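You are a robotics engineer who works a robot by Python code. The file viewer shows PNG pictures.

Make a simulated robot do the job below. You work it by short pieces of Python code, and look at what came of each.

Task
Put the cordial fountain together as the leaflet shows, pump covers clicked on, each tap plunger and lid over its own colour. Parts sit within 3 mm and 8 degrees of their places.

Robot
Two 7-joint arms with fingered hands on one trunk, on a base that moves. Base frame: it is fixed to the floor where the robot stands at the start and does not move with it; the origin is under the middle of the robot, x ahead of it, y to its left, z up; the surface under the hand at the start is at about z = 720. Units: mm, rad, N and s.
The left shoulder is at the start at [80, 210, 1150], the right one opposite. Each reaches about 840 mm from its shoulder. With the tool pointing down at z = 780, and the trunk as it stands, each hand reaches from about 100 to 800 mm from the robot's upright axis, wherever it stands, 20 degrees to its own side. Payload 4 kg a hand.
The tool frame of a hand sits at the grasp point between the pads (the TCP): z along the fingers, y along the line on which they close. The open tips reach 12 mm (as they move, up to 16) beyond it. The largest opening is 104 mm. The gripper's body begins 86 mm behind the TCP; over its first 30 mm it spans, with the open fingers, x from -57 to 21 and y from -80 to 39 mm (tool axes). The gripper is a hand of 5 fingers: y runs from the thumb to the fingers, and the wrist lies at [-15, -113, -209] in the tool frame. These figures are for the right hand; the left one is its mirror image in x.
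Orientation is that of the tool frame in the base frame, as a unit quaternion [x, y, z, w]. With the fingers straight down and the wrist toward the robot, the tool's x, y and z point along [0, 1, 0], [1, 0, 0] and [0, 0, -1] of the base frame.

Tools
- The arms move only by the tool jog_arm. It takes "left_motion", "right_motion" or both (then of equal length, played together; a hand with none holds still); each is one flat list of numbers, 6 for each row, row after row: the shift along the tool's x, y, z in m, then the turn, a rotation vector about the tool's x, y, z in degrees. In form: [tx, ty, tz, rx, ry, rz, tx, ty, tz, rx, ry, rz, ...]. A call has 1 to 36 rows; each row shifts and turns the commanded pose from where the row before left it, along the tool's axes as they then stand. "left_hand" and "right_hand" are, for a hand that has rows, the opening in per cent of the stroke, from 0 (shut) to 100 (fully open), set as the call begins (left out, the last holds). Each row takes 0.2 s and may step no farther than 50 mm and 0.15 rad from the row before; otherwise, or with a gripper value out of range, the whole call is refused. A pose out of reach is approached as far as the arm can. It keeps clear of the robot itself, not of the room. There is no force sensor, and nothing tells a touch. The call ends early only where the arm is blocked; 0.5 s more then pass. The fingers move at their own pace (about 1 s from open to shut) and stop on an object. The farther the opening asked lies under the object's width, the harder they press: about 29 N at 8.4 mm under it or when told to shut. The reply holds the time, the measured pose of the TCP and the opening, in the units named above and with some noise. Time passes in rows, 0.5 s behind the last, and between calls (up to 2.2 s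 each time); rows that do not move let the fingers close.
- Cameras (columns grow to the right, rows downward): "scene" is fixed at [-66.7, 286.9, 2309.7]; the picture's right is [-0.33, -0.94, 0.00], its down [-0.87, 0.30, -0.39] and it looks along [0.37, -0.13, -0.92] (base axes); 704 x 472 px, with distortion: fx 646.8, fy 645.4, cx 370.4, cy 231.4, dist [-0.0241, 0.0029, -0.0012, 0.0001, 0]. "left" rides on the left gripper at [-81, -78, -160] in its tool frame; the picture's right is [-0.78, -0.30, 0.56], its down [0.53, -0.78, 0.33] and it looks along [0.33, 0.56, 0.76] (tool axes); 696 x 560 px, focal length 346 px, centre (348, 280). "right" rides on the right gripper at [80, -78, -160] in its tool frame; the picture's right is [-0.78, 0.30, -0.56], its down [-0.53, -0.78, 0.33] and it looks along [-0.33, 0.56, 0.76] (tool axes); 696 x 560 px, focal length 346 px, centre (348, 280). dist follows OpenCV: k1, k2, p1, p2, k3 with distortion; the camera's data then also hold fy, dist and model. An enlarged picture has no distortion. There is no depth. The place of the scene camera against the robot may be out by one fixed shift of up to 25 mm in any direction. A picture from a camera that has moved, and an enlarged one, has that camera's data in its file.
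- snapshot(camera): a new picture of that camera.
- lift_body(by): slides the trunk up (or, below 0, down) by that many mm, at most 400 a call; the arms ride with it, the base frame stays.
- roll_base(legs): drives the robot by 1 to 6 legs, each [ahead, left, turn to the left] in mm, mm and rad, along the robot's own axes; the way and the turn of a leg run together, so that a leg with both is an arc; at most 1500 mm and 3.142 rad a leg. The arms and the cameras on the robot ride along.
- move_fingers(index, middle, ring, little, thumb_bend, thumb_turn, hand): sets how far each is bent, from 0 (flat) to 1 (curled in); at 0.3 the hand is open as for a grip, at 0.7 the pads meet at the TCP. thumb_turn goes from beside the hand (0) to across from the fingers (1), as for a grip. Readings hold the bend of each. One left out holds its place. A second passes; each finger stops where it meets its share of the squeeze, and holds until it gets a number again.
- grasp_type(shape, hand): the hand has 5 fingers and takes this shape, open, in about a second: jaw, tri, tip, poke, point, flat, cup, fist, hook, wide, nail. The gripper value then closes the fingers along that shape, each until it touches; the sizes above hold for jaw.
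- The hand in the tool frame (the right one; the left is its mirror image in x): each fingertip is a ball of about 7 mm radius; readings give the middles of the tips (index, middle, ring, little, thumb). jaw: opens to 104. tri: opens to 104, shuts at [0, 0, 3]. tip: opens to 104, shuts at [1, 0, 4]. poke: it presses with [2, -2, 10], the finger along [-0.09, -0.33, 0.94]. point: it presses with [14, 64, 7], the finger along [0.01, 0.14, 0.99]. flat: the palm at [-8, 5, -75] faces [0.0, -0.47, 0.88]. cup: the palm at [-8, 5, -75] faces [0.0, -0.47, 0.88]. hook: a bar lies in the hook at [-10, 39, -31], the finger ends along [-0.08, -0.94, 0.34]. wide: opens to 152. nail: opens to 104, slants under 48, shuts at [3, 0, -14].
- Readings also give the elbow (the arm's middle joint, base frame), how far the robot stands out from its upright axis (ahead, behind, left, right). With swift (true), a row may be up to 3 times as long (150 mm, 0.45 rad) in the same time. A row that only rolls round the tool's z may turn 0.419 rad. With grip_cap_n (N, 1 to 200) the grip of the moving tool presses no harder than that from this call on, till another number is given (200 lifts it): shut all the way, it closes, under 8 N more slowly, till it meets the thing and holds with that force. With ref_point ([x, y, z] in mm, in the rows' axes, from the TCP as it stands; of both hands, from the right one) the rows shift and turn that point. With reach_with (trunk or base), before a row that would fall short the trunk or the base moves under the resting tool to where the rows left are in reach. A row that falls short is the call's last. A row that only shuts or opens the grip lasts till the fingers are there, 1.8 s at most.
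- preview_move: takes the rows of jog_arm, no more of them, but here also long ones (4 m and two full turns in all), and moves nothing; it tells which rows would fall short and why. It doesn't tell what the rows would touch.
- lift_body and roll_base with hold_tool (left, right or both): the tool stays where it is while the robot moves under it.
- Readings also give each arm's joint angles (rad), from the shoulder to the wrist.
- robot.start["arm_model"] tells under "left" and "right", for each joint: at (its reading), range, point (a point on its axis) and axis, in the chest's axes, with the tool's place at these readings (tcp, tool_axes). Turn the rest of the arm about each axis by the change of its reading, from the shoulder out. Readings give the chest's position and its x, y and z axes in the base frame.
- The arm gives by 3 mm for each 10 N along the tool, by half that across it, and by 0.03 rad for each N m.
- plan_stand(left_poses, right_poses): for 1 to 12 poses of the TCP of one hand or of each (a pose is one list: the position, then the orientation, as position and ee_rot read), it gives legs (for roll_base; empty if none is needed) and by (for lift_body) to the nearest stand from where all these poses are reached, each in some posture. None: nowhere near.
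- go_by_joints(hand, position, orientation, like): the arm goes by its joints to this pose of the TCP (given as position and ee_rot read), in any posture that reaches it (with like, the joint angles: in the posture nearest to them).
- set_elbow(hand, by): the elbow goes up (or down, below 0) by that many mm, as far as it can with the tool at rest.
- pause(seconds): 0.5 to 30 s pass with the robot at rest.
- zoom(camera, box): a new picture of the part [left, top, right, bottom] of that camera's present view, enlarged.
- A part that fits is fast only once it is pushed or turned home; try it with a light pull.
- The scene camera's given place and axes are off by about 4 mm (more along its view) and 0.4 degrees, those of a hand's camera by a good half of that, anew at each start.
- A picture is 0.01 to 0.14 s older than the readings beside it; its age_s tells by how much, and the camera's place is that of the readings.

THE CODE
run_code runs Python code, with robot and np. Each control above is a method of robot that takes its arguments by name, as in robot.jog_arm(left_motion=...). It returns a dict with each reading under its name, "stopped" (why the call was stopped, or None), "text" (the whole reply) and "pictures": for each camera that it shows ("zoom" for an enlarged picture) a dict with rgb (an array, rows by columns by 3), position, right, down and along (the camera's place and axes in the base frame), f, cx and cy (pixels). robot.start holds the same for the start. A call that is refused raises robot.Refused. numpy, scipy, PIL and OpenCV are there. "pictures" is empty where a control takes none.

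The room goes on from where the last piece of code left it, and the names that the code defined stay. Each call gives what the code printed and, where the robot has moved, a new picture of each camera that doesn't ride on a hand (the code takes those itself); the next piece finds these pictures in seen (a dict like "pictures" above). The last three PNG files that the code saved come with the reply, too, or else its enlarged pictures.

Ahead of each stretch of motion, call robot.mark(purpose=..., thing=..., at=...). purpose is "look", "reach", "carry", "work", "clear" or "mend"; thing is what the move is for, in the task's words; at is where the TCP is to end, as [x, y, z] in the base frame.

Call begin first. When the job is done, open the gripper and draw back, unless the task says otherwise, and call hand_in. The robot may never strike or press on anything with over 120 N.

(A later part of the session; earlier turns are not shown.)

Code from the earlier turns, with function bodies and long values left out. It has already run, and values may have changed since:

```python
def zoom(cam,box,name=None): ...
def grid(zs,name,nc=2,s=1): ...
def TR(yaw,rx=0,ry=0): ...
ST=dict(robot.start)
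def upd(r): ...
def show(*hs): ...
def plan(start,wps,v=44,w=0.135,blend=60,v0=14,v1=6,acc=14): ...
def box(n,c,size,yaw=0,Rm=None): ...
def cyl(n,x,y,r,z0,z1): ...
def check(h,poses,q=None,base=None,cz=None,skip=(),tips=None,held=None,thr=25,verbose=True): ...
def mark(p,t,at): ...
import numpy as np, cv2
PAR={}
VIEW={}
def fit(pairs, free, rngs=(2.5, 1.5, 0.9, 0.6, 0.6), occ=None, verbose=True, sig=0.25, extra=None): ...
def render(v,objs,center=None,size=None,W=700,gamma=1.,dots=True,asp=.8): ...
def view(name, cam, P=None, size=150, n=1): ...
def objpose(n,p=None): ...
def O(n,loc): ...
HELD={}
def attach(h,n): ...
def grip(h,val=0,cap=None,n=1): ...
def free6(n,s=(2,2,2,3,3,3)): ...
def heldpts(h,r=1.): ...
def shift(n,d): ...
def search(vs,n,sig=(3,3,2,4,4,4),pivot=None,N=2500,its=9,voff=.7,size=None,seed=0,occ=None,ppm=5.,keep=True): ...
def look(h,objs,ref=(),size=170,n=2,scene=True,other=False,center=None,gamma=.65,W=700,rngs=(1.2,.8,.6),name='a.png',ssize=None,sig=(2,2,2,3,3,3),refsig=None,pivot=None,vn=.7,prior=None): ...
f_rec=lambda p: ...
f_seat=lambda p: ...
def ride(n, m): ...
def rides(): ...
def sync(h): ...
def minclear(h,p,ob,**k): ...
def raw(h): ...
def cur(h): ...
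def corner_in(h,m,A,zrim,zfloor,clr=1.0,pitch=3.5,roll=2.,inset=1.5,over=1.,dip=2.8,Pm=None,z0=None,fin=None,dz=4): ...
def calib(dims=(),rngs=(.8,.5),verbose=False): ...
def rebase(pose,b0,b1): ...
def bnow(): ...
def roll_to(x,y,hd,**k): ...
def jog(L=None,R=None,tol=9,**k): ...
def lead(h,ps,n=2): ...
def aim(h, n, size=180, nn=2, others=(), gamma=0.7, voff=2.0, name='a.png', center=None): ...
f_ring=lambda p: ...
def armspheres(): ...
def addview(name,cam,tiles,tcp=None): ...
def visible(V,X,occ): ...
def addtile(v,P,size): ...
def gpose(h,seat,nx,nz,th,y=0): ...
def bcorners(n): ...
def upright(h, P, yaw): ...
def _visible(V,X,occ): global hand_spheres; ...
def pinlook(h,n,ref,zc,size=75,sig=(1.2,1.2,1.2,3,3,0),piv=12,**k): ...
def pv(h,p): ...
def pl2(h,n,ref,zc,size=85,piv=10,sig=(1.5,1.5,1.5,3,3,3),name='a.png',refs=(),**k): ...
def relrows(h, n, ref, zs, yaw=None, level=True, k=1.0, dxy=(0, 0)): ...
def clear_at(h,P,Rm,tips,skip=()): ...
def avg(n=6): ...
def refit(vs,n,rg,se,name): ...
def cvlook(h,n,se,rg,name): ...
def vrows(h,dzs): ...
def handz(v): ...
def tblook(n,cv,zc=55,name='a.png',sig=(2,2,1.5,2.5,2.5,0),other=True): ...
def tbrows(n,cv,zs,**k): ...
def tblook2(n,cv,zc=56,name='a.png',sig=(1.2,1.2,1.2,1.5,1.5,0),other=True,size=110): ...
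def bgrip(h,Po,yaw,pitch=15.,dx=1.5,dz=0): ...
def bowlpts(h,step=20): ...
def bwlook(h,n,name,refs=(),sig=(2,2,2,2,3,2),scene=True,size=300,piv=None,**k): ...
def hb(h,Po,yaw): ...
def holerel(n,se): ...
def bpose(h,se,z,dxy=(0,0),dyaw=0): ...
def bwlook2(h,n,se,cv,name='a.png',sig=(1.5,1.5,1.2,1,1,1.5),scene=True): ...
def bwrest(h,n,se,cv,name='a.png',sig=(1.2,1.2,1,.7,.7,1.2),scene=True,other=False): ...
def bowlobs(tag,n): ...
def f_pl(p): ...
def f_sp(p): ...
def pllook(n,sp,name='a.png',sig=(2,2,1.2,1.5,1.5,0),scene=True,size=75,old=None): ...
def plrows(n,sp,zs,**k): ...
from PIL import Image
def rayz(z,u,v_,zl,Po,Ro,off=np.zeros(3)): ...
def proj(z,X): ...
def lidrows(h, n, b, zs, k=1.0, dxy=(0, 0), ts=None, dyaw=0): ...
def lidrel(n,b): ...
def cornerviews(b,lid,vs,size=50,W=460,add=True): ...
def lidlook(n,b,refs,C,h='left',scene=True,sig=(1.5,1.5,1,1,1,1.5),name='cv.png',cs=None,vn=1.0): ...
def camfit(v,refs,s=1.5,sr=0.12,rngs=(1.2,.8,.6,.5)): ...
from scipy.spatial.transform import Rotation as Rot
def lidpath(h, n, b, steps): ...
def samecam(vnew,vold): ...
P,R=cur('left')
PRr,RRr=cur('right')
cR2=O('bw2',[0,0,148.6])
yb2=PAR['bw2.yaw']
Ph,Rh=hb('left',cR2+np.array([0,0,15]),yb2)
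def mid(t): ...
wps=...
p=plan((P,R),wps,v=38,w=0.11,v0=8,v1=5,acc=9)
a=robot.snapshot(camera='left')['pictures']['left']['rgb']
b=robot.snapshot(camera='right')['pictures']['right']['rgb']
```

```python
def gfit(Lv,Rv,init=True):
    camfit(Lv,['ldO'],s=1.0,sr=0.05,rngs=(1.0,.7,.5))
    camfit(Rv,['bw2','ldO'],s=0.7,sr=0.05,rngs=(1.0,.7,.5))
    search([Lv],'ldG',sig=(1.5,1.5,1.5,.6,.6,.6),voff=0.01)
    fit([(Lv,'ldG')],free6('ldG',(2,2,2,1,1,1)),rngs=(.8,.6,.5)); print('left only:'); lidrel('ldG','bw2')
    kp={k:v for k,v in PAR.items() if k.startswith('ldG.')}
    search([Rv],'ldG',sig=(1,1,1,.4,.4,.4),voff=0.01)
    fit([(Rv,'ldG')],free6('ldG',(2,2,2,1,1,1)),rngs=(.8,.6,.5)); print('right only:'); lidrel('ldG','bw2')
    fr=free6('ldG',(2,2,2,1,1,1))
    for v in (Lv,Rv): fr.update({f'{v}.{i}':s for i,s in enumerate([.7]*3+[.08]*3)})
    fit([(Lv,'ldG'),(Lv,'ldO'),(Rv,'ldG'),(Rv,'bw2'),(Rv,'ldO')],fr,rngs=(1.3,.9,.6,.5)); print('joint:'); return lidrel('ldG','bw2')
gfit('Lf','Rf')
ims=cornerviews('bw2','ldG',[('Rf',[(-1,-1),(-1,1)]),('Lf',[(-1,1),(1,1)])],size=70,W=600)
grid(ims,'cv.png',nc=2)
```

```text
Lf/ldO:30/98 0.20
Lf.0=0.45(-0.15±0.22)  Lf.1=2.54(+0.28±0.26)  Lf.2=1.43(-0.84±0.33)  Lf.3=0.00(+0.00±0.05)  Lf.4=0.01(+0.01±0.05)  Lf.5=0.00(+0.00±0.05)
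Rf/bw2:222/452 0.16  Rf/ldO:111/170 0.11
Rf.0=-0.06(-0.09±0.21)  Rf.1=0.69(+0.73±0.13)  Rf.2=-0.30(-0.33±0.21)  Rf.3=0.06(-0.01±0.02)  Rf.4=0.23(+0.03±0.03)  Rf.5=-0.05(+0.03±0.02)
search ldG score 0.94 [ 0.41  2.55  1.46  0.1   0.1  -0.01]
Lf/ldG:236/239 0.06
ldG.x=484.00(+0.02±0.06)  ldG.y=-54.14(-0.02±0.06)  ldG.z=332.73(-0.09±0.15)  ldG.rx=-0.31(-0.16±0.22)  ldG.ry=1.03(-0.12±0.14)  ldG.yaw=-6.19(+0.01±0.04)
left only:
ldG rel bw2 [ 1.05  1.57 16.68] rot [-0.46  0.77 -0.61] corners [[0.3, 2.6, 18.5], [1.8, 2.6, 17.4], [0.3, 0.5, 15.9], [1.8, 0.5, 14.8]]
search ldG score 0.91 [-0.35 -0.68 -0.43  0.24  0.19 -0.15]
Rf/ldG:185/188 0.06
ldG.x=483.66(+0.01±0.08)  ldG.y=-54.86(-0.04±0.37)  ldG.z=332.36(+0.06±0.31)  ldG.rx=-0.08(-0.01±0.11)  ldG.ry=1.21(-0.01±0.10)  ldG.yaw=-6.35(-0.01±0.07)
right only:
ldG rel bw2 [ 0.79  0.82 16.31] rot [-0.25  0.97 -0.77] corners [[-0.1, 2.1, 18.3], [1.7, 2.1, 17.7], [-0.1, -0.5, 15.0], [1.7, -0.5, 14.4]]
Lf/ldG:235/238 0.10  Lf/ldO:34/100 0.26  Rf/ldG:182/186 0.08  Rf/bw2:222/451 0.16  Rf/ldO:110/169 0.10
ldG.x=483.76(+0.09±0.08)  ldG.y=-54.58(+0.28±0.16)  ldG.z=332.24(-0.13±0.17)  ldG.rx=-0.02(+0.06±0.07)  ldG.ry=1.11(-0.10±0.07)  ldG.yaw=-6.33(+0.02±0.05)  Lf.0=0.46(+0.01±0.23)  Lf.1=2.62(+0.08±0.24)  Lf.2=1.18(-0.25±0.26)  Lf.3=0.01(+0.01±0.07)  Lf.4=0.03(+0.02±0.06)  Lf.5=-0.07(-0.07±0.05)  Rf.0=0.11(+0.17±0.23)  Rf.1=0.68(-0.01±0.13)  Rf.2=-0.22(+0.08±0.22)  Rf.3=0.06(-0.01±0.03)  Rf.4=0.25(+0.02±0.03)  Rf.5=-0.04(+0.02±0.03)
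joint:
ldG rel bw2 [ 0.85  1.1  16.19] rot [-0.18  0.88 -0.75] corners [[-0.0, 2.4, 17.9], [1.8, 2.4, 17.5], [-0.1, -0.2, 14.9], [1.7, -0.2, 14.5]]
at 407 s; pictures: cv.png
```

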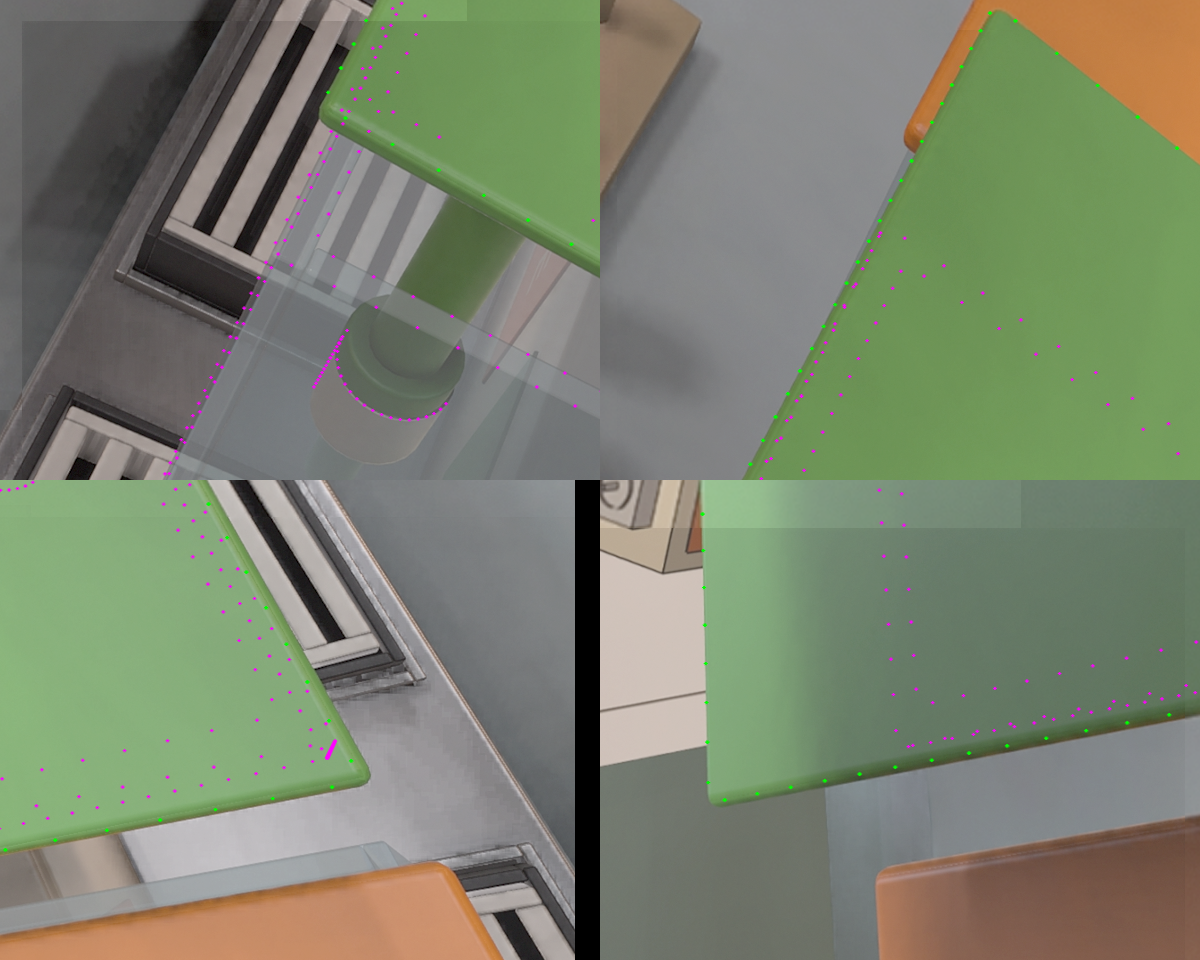

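```python
attach('left','ldG')
p=lidrows('left','ldG','bw2',[13,8.5,4.5,2.2],ts=[0.3,0.7,1.0,1.0])
mark('carry','green lid',p[-1][0])
jog(L=p)
sync('left'); print(np.round(ST['left_fingertips'],1))
def gviews(tag,Lold,Rold):
    view('R'+tag,'right',np.array([470,-20,1000.]),420,3)
    view('L'+tag,'left',np.array([470,-10,1040.]),340,3)
    samecam('R'+tag,Rold)
    for i in range(6): PAR[f'L{tag}.{i}']=PAR.get(f'{Lold}.{i}',0)
    search(['L'+tag]*2,'ldO',sig=(0,)*6,voff=1.2,N=800,its=6)
    return 'L'+tag,'R'+tag
Lv,Rv=gviews('g','Lf','Rf')
gfit(Lv,Rv)
ims=cornerviews('bw2','ldG',[(Rv,[(-1,-1),(-1,1)]),(Lv,[(-1,1),(1,1)])],size=70,W=600)
grid(ims,'cv.png',nc=2)
```

```text
left at [ 481.9  -55.1 1064.9] err [1.14 0.37 0.31] rot err [-0.31  0.07  0.25] open 13.3
[[ -7.9  12.1   4.1]
 [  9.3  15.8   3.9]
 [ 25.2  -3.1 -65.3]
 [ 36.9  -4.8 -70.8]
 [  0.3 -15.7   3. ]]
[0. 0. 0.] [-0.    0.02  0.01]
search ldO score 0.25 [ 0.    0.    0.    0.    0.    0.    0.51 -1.49 -1.04 -0.32 -1.39 -0.57]
Lg/ldO:94/94 0.13
Lg.0=0.97(+0.32±0.22)  Lg.1=0.03(+0.29±0.18)  Lg.2=-0.25(+0.19±0.33)  Lg.3=0.01(+0.00±0.05)  Lg.4=0.03(-0.00±0.05)  Lg.5=-0.11(-0.04±0.04)
Rg/bw2:208/447 0.16  Rg/ldO:105/156 0.11
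Rg.0=0.14(+0.03±0.22)  Rg.1=0.70(+0.02±0.13)  Rg.2=-0.32(-0.11±0.21)  Rg.3=0.06(+0.00±0.02)  Rg.4=0.27(+0.02±0.03)  Rg.5=-0.02(+0.01±0.02)
search ldG score 0.92 [ 0.06 -2.71 -1.33 -0.33  0.1   0.13]
Lg/ldG:232/236 0.09
ldG.x=483.96(+0.03±0.06)  ldG.y=-58.03(-0.06±0.06)  ldG.z=317.10(-0.14±0.15)  ldG.rx=-0.57(-0.20±0.21)  ldG.ry=0.22(-0.13±0.14)  ldG.yaw=-5.38(-0.01±0.04)
left only:
ldG rel bw2 [ 1.45 -2.33  1.05] rot [-0.63 -0.06  0.2 ] corners [[1.7, -2.7, 1.7], [1.2, -2.7, 0.2], [1.7, -2.0, 1.9], [1.2, -2.0, 0.4]]
search ldG score 0.90 [-0.9   1.88  0.95  0.13  0.24  0.07]
Rg/ldG:180/186 0.07
ldG.x=483.09(+0.02±0.08)  ldG.y=-56.08(+0.07±0.38)  ldG.z=317.96(-0.09±0.35)  ldG.rx=-0.40(+0.04±0.12)  ldG.ry=0.45(-0.00±0.11)  ldG.yaw=-5.32(-0.02±0.07)
right only:
ldG rel bw2 [ 0.39 -0.47  1.91] rot [-0.48  0.19  0.26] corners [[0.7, -0.9, 2.8], [0.1, -0.9, 1.7], [0.7, -0.0, 2.2], [0.1, -0.0, 1.0]]
Lg/ldG:153/236 0.11  Lg/ldO:94/94 0.12  Rg/ldG:181/186 0.09  Rg/bw2:206/447 0.16  Rg/ldO:105/156 0.11
ldG.x=483.03(-0.06±0.08)  ldG.y=-56.54(-0.46±0.16)  ldG.z=318.37(+0.41±0.17)  ldG.rx=-0.52(-0.12±0.07)  ldG.ry=0.50(+0.05±0.07)  ldG.yaw=-5.35(-0.03±0.05)  Lg.0=1.02(+0.04±0.23)  Lg.1=0.03(-0.00±0.24)  Lg.2=-0.25(-0.01±0.30)  Lg.3=0.03(+0.02±0.07)  Lg.4=0.04(+0.01±0.07)  Lg.5=-0.13(-0.02±0.04)  Rg.0=0.14(+0.01±0.24)  Rg.1=0.69(-0.01±0.13)  Rg.2=-0.28(+0.04±0.22)  Rg.3=0.06(-0.00±0.03)  Rg.4=0.27(+0.00±0.04)  Rg.5=-0.03(-0.00±0.03)
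joint:
ldG rel bw2 [ 0.38 -0.93  2.32] rot [-0.61  0.23  0.23] corners [[0.7, -1.3, 3.4], [0.1, -1.3, 2.0], [0.7, -0.5, 2.6], [0.1, -0.5, 1.2]]
at 408 s; pictures: scene, cv.png
```

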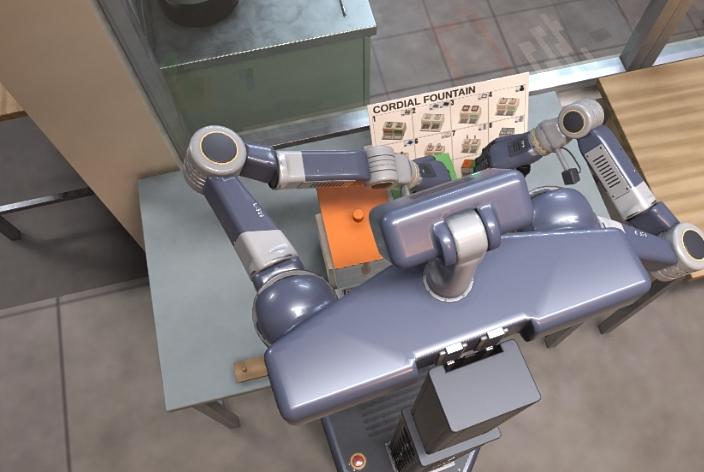

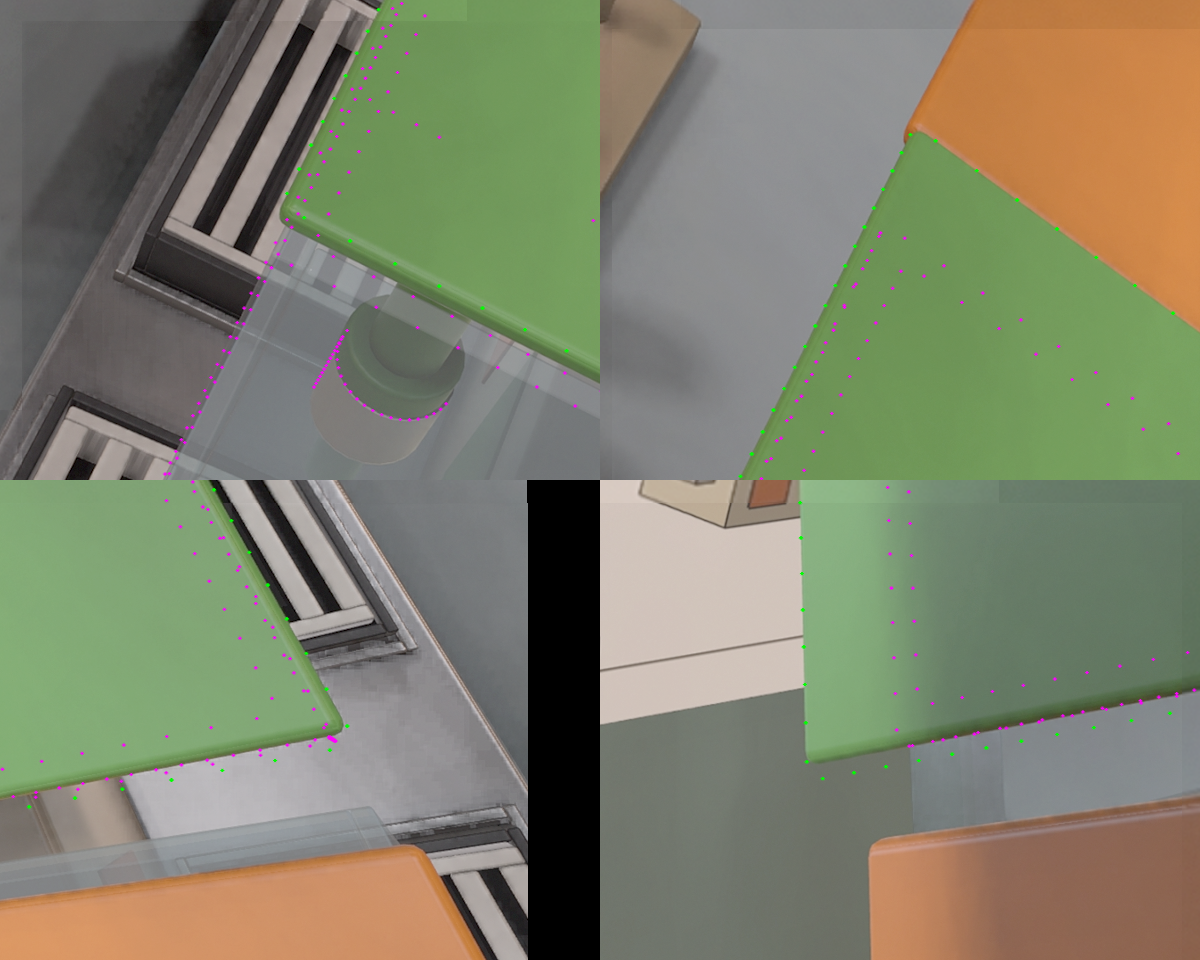

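```python
import cv2
def rectify(v,Pc,ex,ey,w,h,ppm=14,gamma=0.7):
    # picture of the plane through Pc spanned by ex,ey, from a fresh close-up of that camera, in the view's corrected frame
    cam=VIEW[v]['cam']; full=robot.snapshot(camera=cam)['pictures'][cam]
    offv=np.array([PAR.get(f'{v}.{i}',0) for i in range(3)])
    X=Pc+ (np.arange(int(w*ppm))[None,:,None]/ppm-w/2)*ex+(np.arange(int(h*ppm))[:,None,None]/ppm-h/2)*ey-offv
    uv=proj(full,X.reshape(-1,3)); b=np.clip([uv[:,0].min()-2,uv[:,1].min()-2,uv[:,0].max()+2,uv[:,1].max()+2],0,[696,560,696,560])
    t=zoom(cam,b); uv=proj(t,X.reshape(-1,3)).astype(np.float32).reshape(X.shape[0],X.shape[1],2)
    im=cv2.remap(t['rgb'],uv[...,0]-.5,uv[...,1]-.5,cv2.INTER_LINEAR)
    im=(255*(im/255.)**gamma).astype(np.uint8)
    for k in range(int(-h/2),int(h/2)+1):
        yy=int(round((k+h/2)*ppm)); cv2.line(im,(0,yy),(14 if k%5 else 30,yy),(255,0,0) if k else (255,255,0),1)
        if k%5==0: cv2.putText(im,str(k),(32,yy+4),0,0.4,(255,0,0),1)
    for k in range(int(-w/2),int(w/2)+1):
        xx=int(round((k+w/2)*ppm)); cv2.line(im,(xx,0),(xx,10 if k%5 else 24),(255,0,0) if k else (255,255,0),1)
    return im
Pb,Rb=objpose('bw2')
ims=[rectify('Rg',O('bw2',[x,-72.75,148.6]),Rb[:,0],-Rb[:,1],32,30) for x in (-100,-40,20)]
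ims2=[rectify('Lg',O('bw2',[x,79.3,156]),Rb[:,0],-Rb[:,1],32,30) for x in (-100,0,100)]
Image.fromarray(np.vstack([np.hstack(ims),np.hstack(ims2)])).save('cv.png')
print(Rb.T@(VIEW['Rg']['pos']-Pb)-[0,0,148.6], Rb.T@(VIEW['Lg']['pos']-Pb)-[0,0,148.6])
```

```text
[-103.35 -213.74  213.37] [-101.1    68.88  181.46]
at 408 s; pictures: cv.png
```

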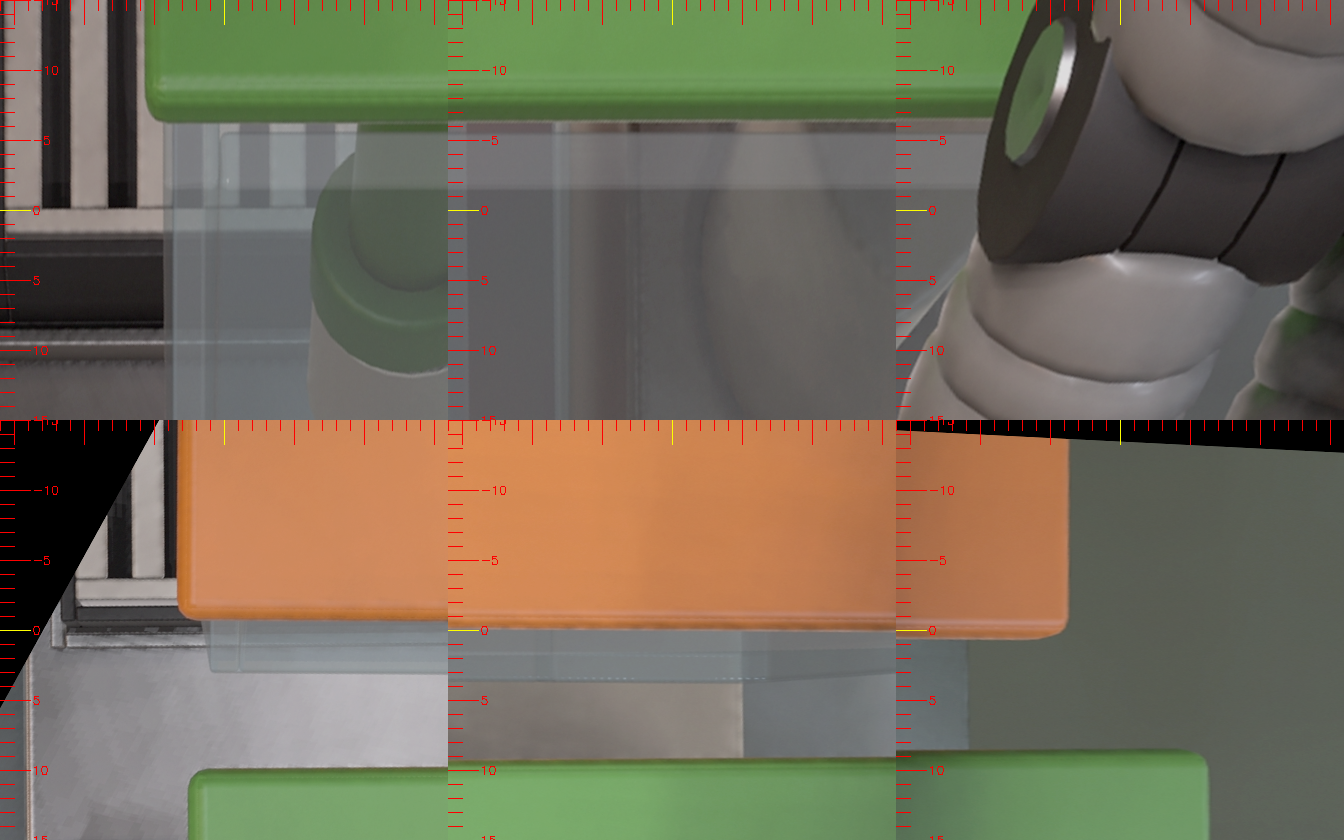

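```python
kO={k:v for k,v in PAR.items() if k.startswith('ldO.')}; k2={k:v for k,v in PAR.items() if k.startswith('bw2.')}; kG={k:v for k,v in PAR.items() if k.startswith('ldG.')}
for i in range(6): PAR[f'L152_.{i}']=0
PAR['L152_.0']=-0.5
camfit('L152_',['ldO'],s=1.0,sr=0.1)
grid([render('L152_',['bw2','ldO'],center=O('bw2',[x,76,150]),size=80,W=680,gamma=0.7) for x in (-85,30)]+[render('Re',['bw2','ldO'],center=O('bw2',[x,76,150]),size=80,W=680,gamma=0.7) for x in (-85,85)],'cv.png',nc=2)
```

```text
L152_/ldO:248/248 0.10
L152_.0=-0.49(+0.01±0.24)  L152_.1=-0.10(-0.10±0.25)  L152_.2=-0.16(-0.16±0.23)  L152_.3=0.03(+0.03±0.08)  L152_.4=0.03(+0.03±0.07)  L152_.5=0.01(+0.01±0.04)
at 408 s; pictures: cv.png
```

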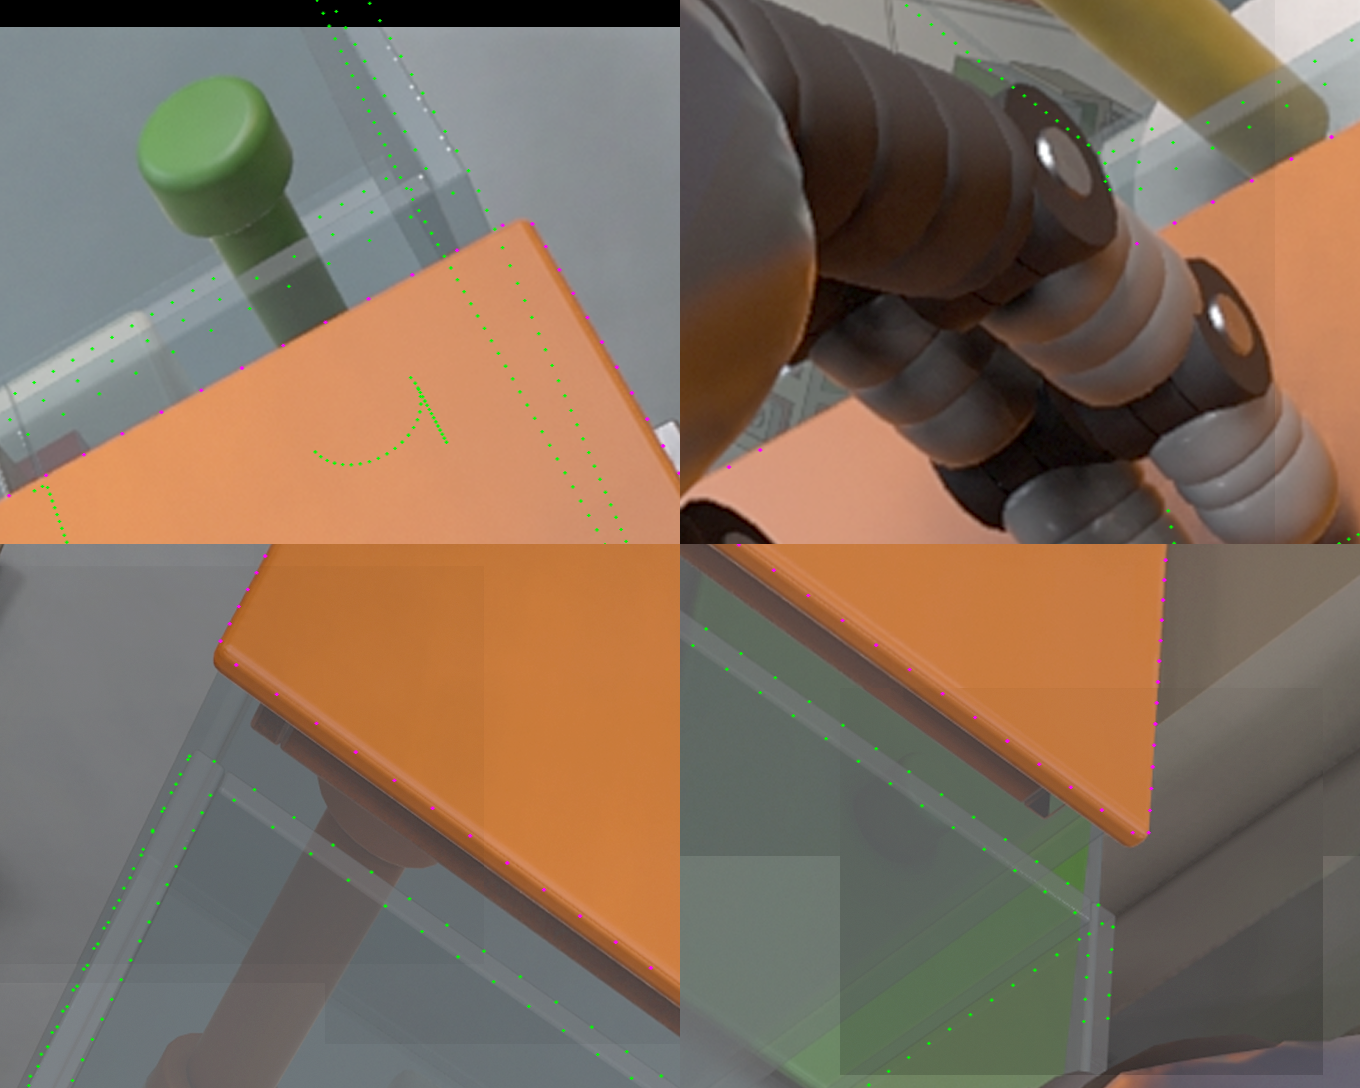

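```python
def rect2(v,Pc,ex,ey,w,h,ppm=14,gamma=0.7,stretch=True):
    t=render(v,[],center=Pc,size=max(w,h)*1.7,W=900,gamma=gamma)
    X=Pc+ ((np.arange(int(w*ppm))[None,:,None]+.5)/ppm-w/2)*ex+((np.arange(int(h*ppm))[:,None,None]+.5)/ppm-h/2)*ey
    uv=proj(t,X.reshape(-1,3)).astype(np.float32).reshape(X.shape[0],X.shape[1],2)
    im=cv2.remap(np.ascontiguousarray(t['rgb']),uv[...,0]-.5,uv[...,1]-.5,cv2.INTER_LINEAR)
    for k in range(int(-h/2),int(h/2)+1):
        yy=int(round((k+h/2)*ppm)); cv2.line(im,(0,yy),(14 if k%5 else 30,yy),(255,0,0) if k else (255,255,0),1)
        if k%5==0: cv2.putText(im,str(k),(32,yy+4),0,0.4,(255,0,0),1)
    for k in range(int(-w/2),int(w/2)+1):
        xx=int(round((k+w/2)*ppm)); cv2.line(im,(xx,0),(xx,10 if k%5 else 24),(255,0,0) if k else (255,255,0),1)
    return im
Pb,Rb=objpose('bw2')
t=render('L152_',[],center=Pb,size=50,W=100); print(t.keys())
rows=[]
for v,xs,y in [('L152_',(-98,-60,-20),72.75),('Re',(-98,0,98),72.75),('Rg',(-98,-50,0),-72.75)]:
    rows.append(np.hstack([rect2(v,O('bw2',[x,y,148.6]),Rb[:,0],-Rb[:,1],32,26) for x in xs]))
    t=render(v,[],center=Pb,size=50,W=100); print(v,Rb.T@(t['position']-Pb)-[0,0,148.6])
Image.fromarray(np.vstack(rows)).save('cv.png')
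print('ldO in bw2',Rb.T@(objpose('ldO')[0]-Pb)-[0,0,148.6])
```

```text
dict_keys(['rgb', 'position', 'right', 'down', 'along', 'f', 'cx', 'cy'])
L152_ [-87.54 234.41 181.61]
Re [-101.05 -212.41  210.19]
Rg [-100.27 -212.74  209.94]
ldO in bw2 [ -0.08 157.91  -6.36]
at 408 s; pictures: cv.png
```

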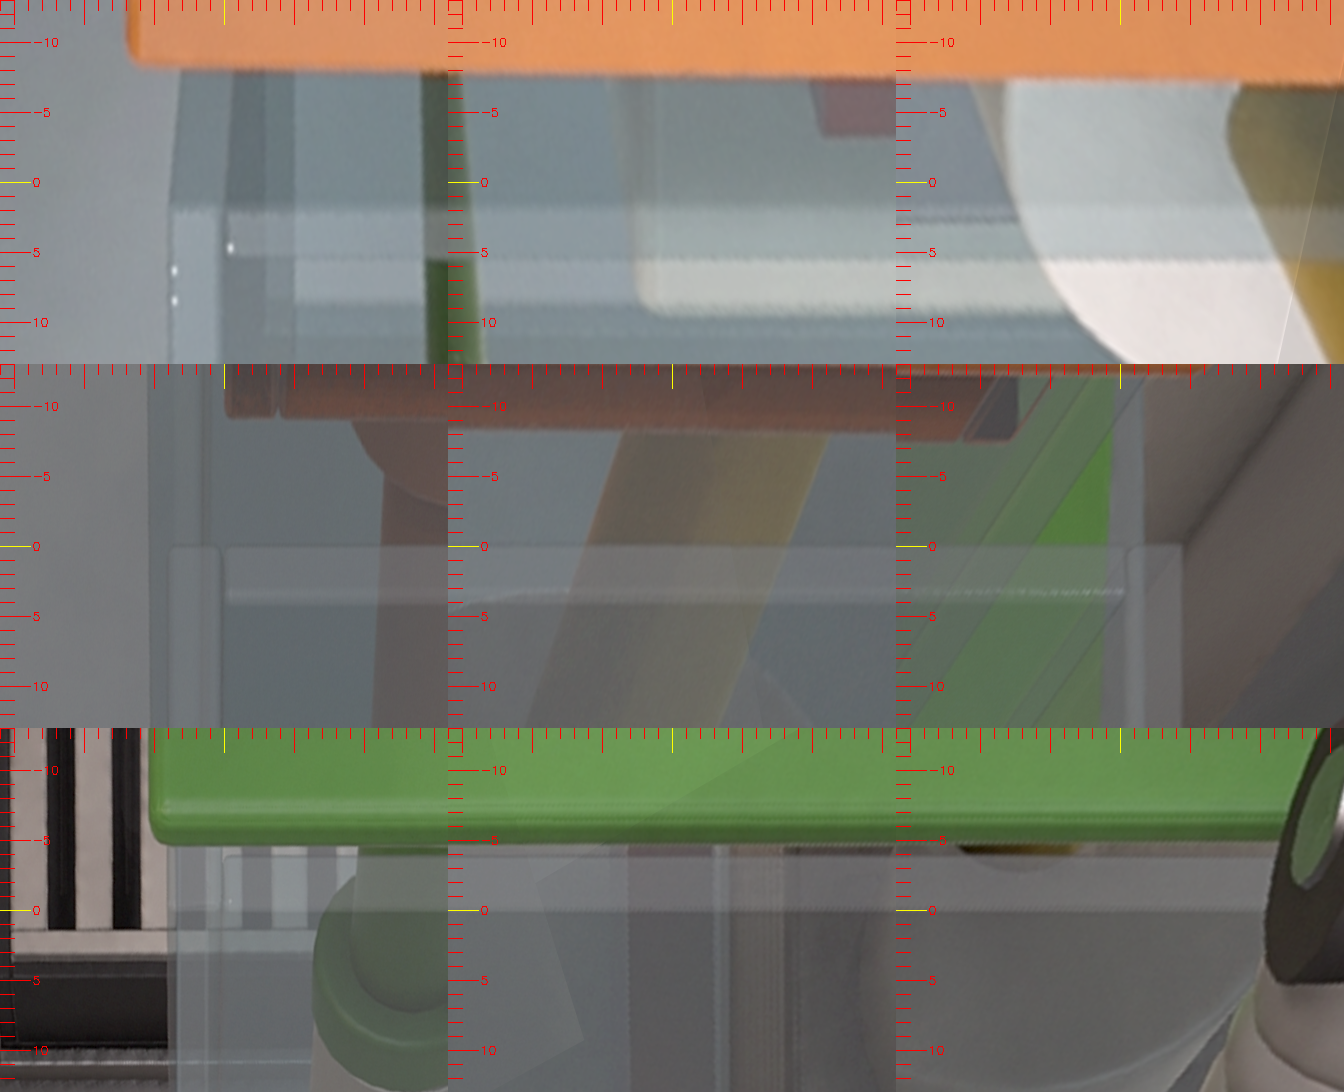

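```python
attach('left','ldG')
p=lidpath('left','ldG','bw2',[(-0.2,0.3,-0.9,0,0,-0.15),(-0.3,0.5,-2.1,0,-0.1,-0.25),(-0.3,0.6,-3.4,0.1,-0.15,-0.25),(-0.3,0.5,-4.7,0.3,-0.2,-0.25),(-0.3,0.5,-5.5,0.4,-0.2,-0.25)])
mark('carry','green lid',p[-1][0])
jog(L=p)
sync('left'); print(np.round(ST['left_fingertips'],1))
view('Rh','right',np.array([470,-20,1000.]),420,3); samecam('Rh','Rg')
search(['Rh'],'ldG',sig=(1,1,1.5,.8,.8,.6),voff=0.01)
fit([('Rh','ldG')],free6('ldG',(2,2,2,1,1,1)),rngs=(.8,.6,.5)); lidrel('ldG','bw2')
for x in (-98,-50,0): addtile('Rh',O('bw2',[x,-72.75,148.6]),60)
rows=[np.hstack([rect2(v,O('bw2',[x,-72.75,148.6]),Rb[:,0],-Rb[:,1],32,26) for x in (-98,-50,0)]) for v in ('Rg','Rh')]
Image.fromarray(np.vstack(rows)).save('cv.png')
```

```text
left at [ 481.7  -55.6 1058. ] err [ 0.18 -0.86 -1.41] rot err [-0.38  0.24  0.25] open 13.3
[[ -7.9  12.1   4.1]
 [  9.3  15.8   3.9]
 [ 25.2  -3.1 -65.3]
 [ 36.9  -4.8 -70.8]
 [  0.3 -15.7   3. ]]
[0.  0.1 0. ] [-0.   -0.02 -0.01]
search ldG score 0.92 [ 0.37  0.71  0.55  0.17 -0.15 -0.04]
Rh/ldG:174/177 0.06
ldG.x=483.37(+0.03±0.08)  ldG.y=-56.03(+0.14±0.41)  ldG.z=311.92(-0.10±0.40)  ldG.rx=0.03(+0.03±0.13)  ldG.ry=-0.01(-0.07±0.13)  ldG.yaw=-5.68(-0.04±0.07)
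ldG rel bw2 [ 0.69 -0.4  -4.13] rot [-0.01 -0.23 -0.1 ] corners [[0.6, -0.2, -4.5], [0.8, -0.2, -4.5], [0.6, -0.6, -3.7], [0.8, -0.6, -3.7]]
at 410 s; pictures: scene, cv.png
```

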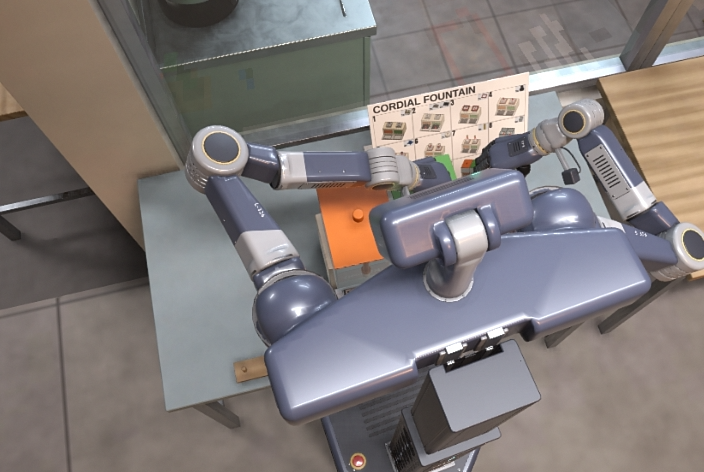

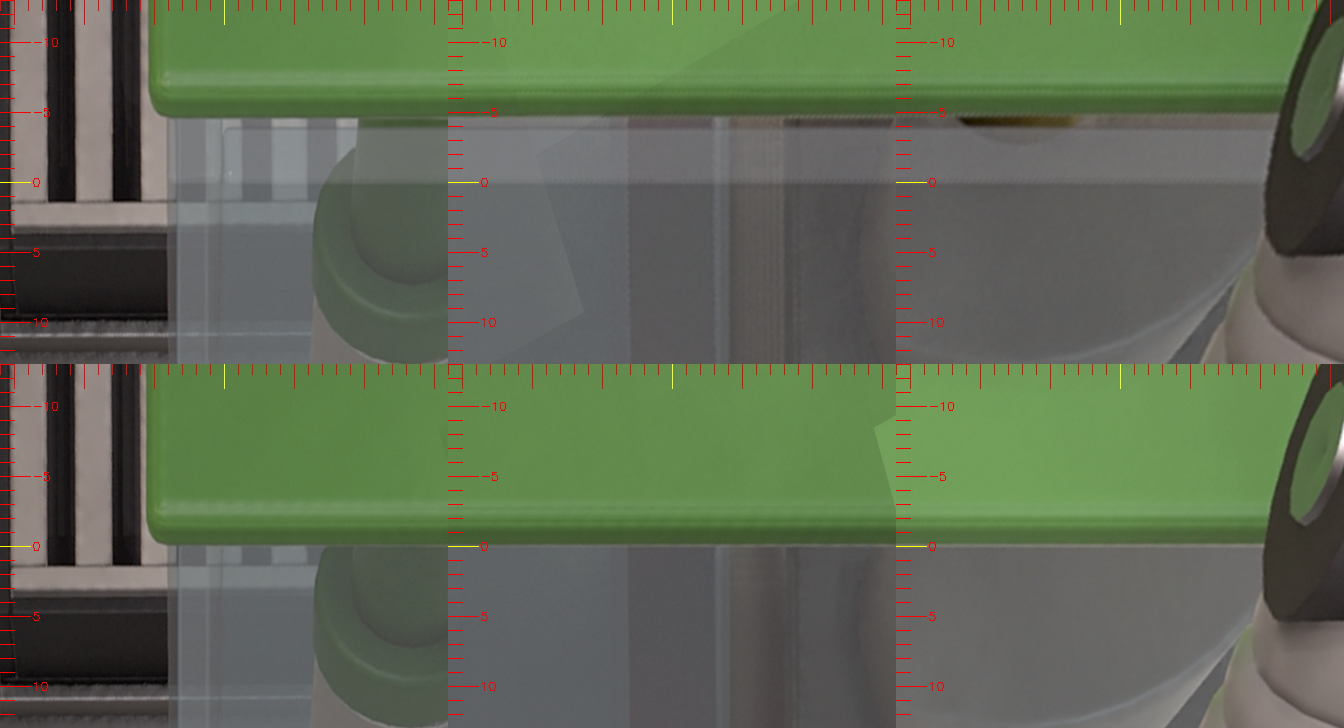

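```python
attach('left','ldG')
p=lidpath('left','ldG','bw2',[(-0.1,0.1,-1.4,0,0.1,0),(-0.2,0.2,-2.7,0,0.2,0)])
mark('carry','green lid',p[-1][0])
jog(L=p)
sync('left')
view('Ri','right',np.array([470,-20,1000.]),420,3); samecam('Ri','Rg')
search(['Ri'],'ldG',sig=(1,1,1.5,.8,.8,.6),voff=0.01)
fit([('Ri','ldG')],free6('ldG',(2,2,2,1,1,1)),rngs=(.8,.6,.5)); lidrel('ldG','bw2')
for x in (-98,-50,0): addtile('Ri',O('bw2',[x,-72.75,148.6]),60)
rows=[np.hstack([rect2(v,O('bw2',[x,-72.75,148.6]),Rb[:,0],-Rb[:,1],32,26) for x in (-98,-50,0)]) for v in ('Rh','Ri')]
Image.fromarray(np.vstack(rows)).save('cv.png')
```

```text
left at [ 481.4  -54.4 1055.4] err [-0.2   0.99  0.09] rot err [-0.02 -0.2  -0.  ] open 13.4
[ 0.   0.  -0.1] [-0.   -0.01 -0.01]
search ldG score 0.93 [ 0.62 -0.77 -1.03  0.33 -0.04 -0.02]
Ri/ldG:174/179 0.08
ldG.x=483.54(-0.01±0.08)  ldG.y=-55.88(-0.29±0.45)  ldG.z=308.69(+0.41±0.46)  ldG.rx=0.30(-0.09±0.14)  ldG.ry=0.19(-0.05±0.14)  ldG.yaw=-5.78(-0.02±0.07)
ldG rel bw2 [ 0.86 -0.23 -7.36] rot [ 0.23 -0.   -0.2 ] corners [[0.6, 0.1, -7.6], [1.1, 0.1, -7.1], [0.6, -0.6, -7.6], [1.1, -0.6, -7.1]]
at 410 s; pictures: scene, cv.png
```

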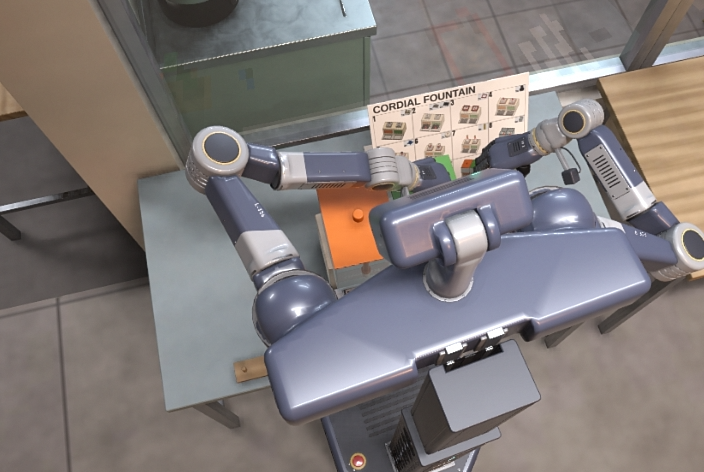

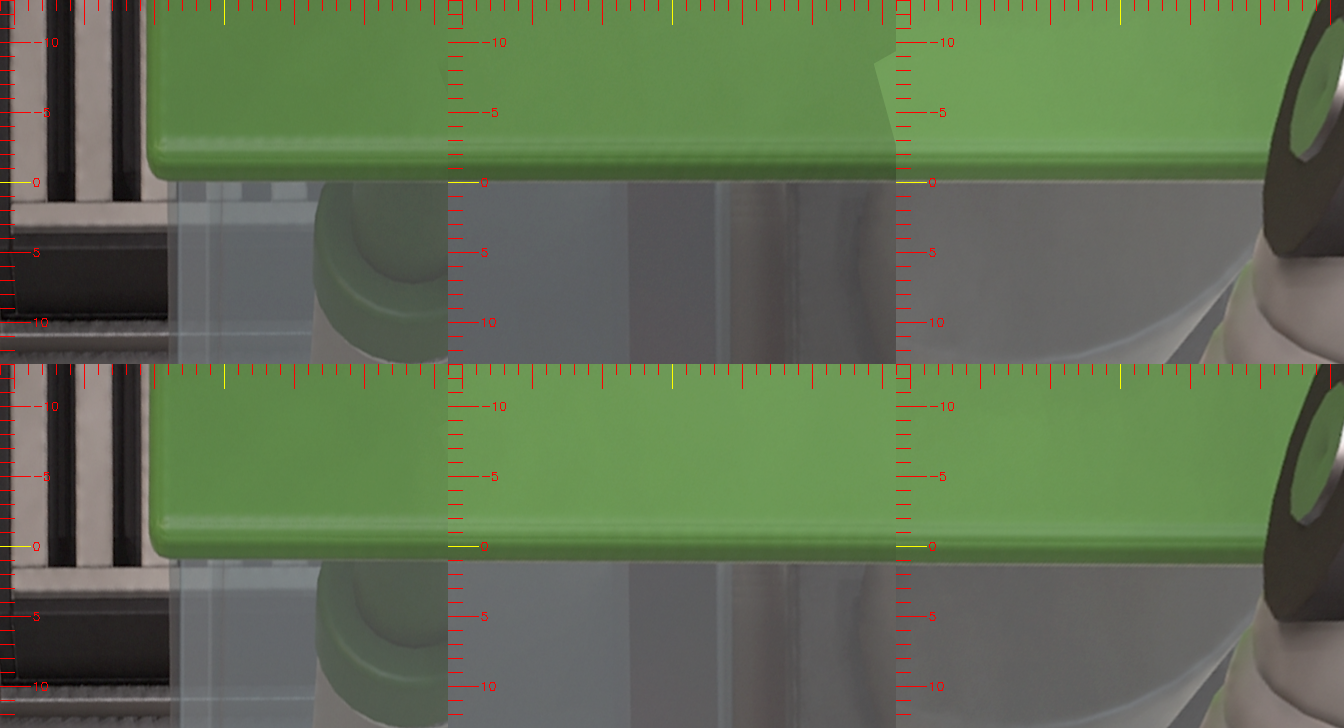

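```python
P,R=cur('left')
mark('clear','green lid',[380,290,1130])
grip('left',42)
HELD.pop('left',None)
view('Rj','right',np.array([470,-20,1000.]),420,3); samecam('Rj','Rg')
search(['Rj'],'ldG',sig=(1,1,1.,.5,.5,.5),voff=0.01)
fit([('Rj','ldG')],free6('ldG',(2,2,2,1,1,1)),rngs=(.8,.6,.5)); lidrel('ldG','bw2')
for x in (-98,-50,0): addtile('Rj',O('bw2',[x,-72.75,148.6]),60)
rows=[np.hstack([rect2(v,O('bw2',[x,-72.75,148.6]),Rb[:,0],-Rb[:,1],32,26) for x in (-98,-50,0)]) for v in ('Ri','Rj')]
Image.fromarray(np.vstack(rows)).save('cv.png')
c=O('bw2',[0,0,150.8]); box('lidGon',c,[208,149,4.4],yaw=-5.7); cyl('knobG',c[0],c[1],11.7,1039,1060)
P,R=cur('left'); PRr,RRr=cur('right')
pl=plan((P,R),[(P+np.array([0,1,55]),R,30),(np.array([385,290,1130.]),TR(-42,0,0))],v=44,v0=8,v1=6,acc=12)
n_=len(pl)
Pe,Re_=np.array([375,-300,1115.]),TR(50,0,0)
ts=[(1-np.cos(np.pi*(i+1)/n_))/2 for i in range(n_)]
pr=[(PRr+(Pe-PRr)*t,Rot.from_rotvec(Rot.from_matrix(Re_@RRr.T).as_rotvec()*t).as_matrix()@RRr) for t in ts]
check('left',pl[2:],thr=50); check('right',pr,thr=50); pv('left',pl); pv('right',pr)
```

```text
left open 45.6 tips [[-8.0, 28.7, 4.4], [9.4, 29.4, 4.3], [25.0, -6.6, -56.3], [35.5, -7.6, -61.7], [-0.1, -29.9, 1.9]] at [ 481.7  -53.9 1055.5]
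[ 0.1  0.  -0.1] [-0.01 -0.02 -0.02]
search ldG score 0.89 [-0.31  0.46  0.39  0.32  0.09 -0.02]
Rj/ldG:170/178 0.11
ldG.x=483.17(-0.06±0.08)  ldG.y=-55.64(-0.22±0.49)  ldG.z=309.27(+0.18±0.52)  ldG.rx=0.58(-0.04±0.15)  ldG.ry=0.27(-0.01±0.16)  ldG.yaw=-5.87(-0.08±0.08)
ldG rel bw2 [ 0.46 -0.03 -6.78] rot [ 0.5   0.1  -0.29] corners [[0.1, 0.5, -7.2], [0.8, 0.5, -6.0], [0.1, -0.5, -7.6], [0.8, -0.5, -6.4]]
left 12 rows; ik err 50.3 q_end [ 1.71  2.14 -1.95  2.49  2.05 -0.28 -0.42] elbow [ 176.  530. 1505.] near {'hand/knobG': (36.0, 0, 23)}
right 14 rows; ik err 61.7 q_end [ 1.81  0.87 -0.95  1.99  1.6  -1.99 -0.81] elbow [ 165. -344. 1131.] near {}
at 412 s; pictures: scene, cv.png
```

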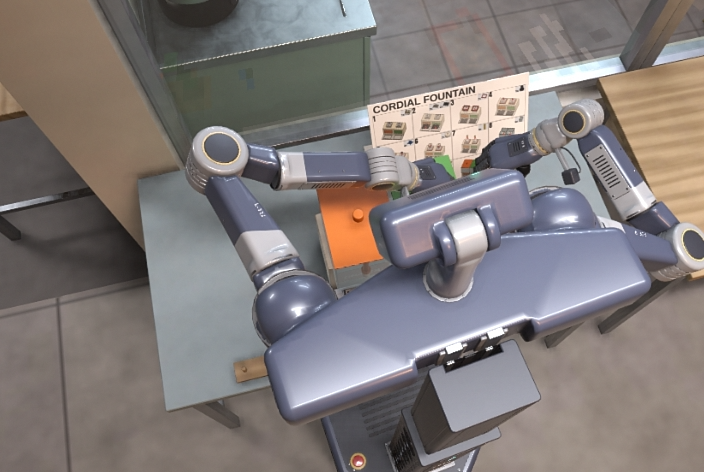

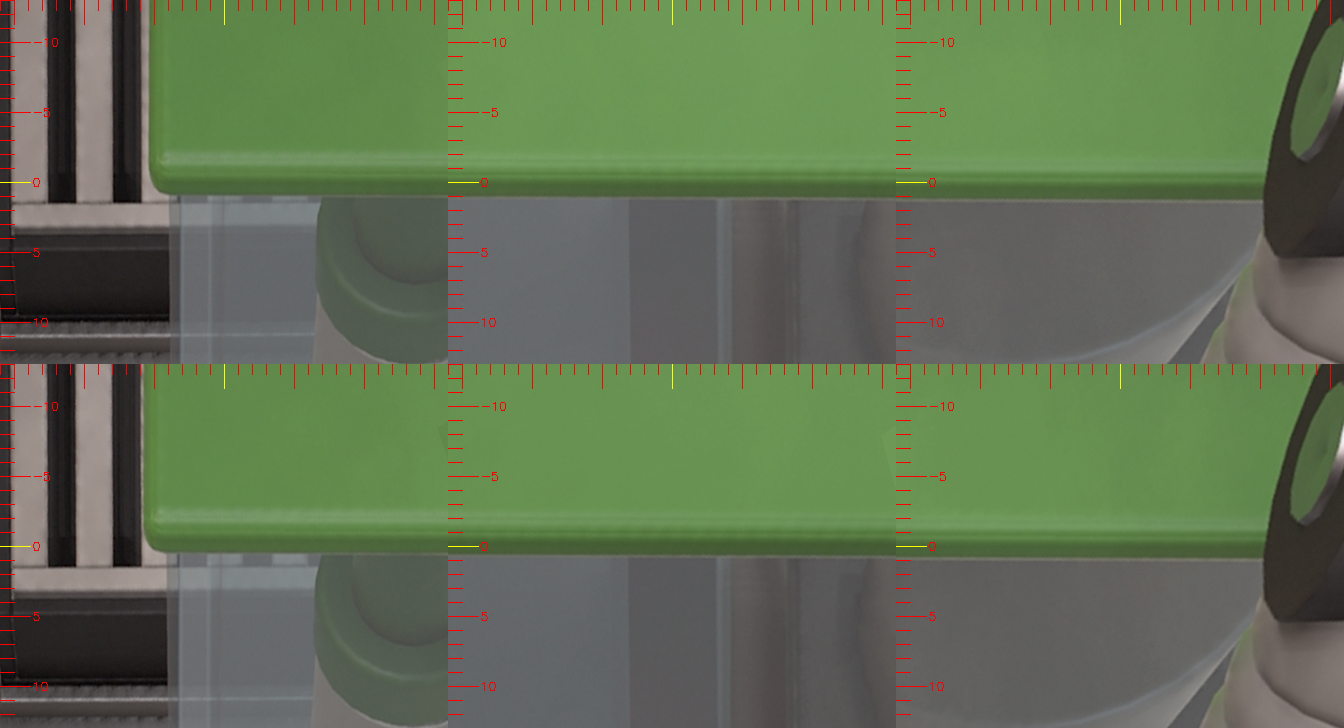

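```python
P,R=cur('left')
pl=plan((P,R),[(P+np.array([0,1,58]),R,30),(np.array([505,170,1122.]),TR(-62,0,0))],v=44,v0=8,v1=6,acc=12)
for q in pl: print(np.round(q[0]))
check('left',pl[2:],thr=60); pv('left',pl)
```

```text
[ 482.  -54. 1062.]
[ 482.  -53. 1080.]
[ 482.  -46. 1106.]
[ 486.  -10. 1115.]
[ 490.   28. 1117.]
[ 494.   66. 1118.]
[ 498.  102. 1119.]
[ 501.  131. 1121.]
[ 503.  152. 1121.]
[ 504.  165. 1122.]
[ 505.  170. 1122.]
left 9 rows; ik err 0.1 q_end [ 1.01  1.93 -1.79  2.2   1.72 -0.55  0.05] elbow [ 360.  535. 1445.] near {'hand/lidGon': (55.2, 0, 23), 'hand/knobG': (35.7, 0, 23), 'hand/knobO': (47.7, 3, 51)}
at 412 s; pictures: scene
```

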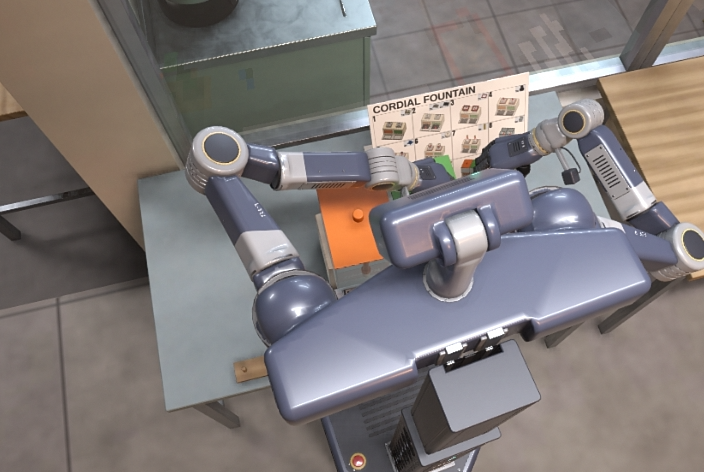

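```python
t=pv('left',pl); print(t)
mark('clear','green lid',[335,170,1122])
jog(L=pl,tol=12)
P,R=cur('left')
if P[2]>1110 and P[1]>150:
    upd(robot.roll_base(legs=[[-170,0,0]]))
show()
a=robot.snapshot(camera='left')['pictures']['left']['rgb']; b=robot.snapshot(camera='right')['pictures']['right']['rgb']
Image.fromarray(np.hstack([a,b])).save('b.png')
```

```text
every row is in reach
left at [ 504.5  170.2 1122.6] err [-0.5  0.2  0.6] rot err [-0.08 -0.14  0.13] open 45.0
left [ 336.4  169.9 1122.1] ypr [-61.96  -0.05   0.03] open 45.0 tri elbow [190.6, 555.7, 1353.9] q [1.049, 1.628, -1.628, 2.213, 1.524, -0.846, 0.096]
right [ 289.4 -202.6 1090.1] ypr [75.07 -0.34  0.04] open 45.6 jaw elbow [-4.1, -402.1, 1215.4] q [1.761, 1.164, -1.48, 2.037, 1.806, -1.501, -1.033]
t 417.3 base [-15.8, 76.8, 0.011] chest z 1337.8
at 417 s; pictures: scene, b.png
```

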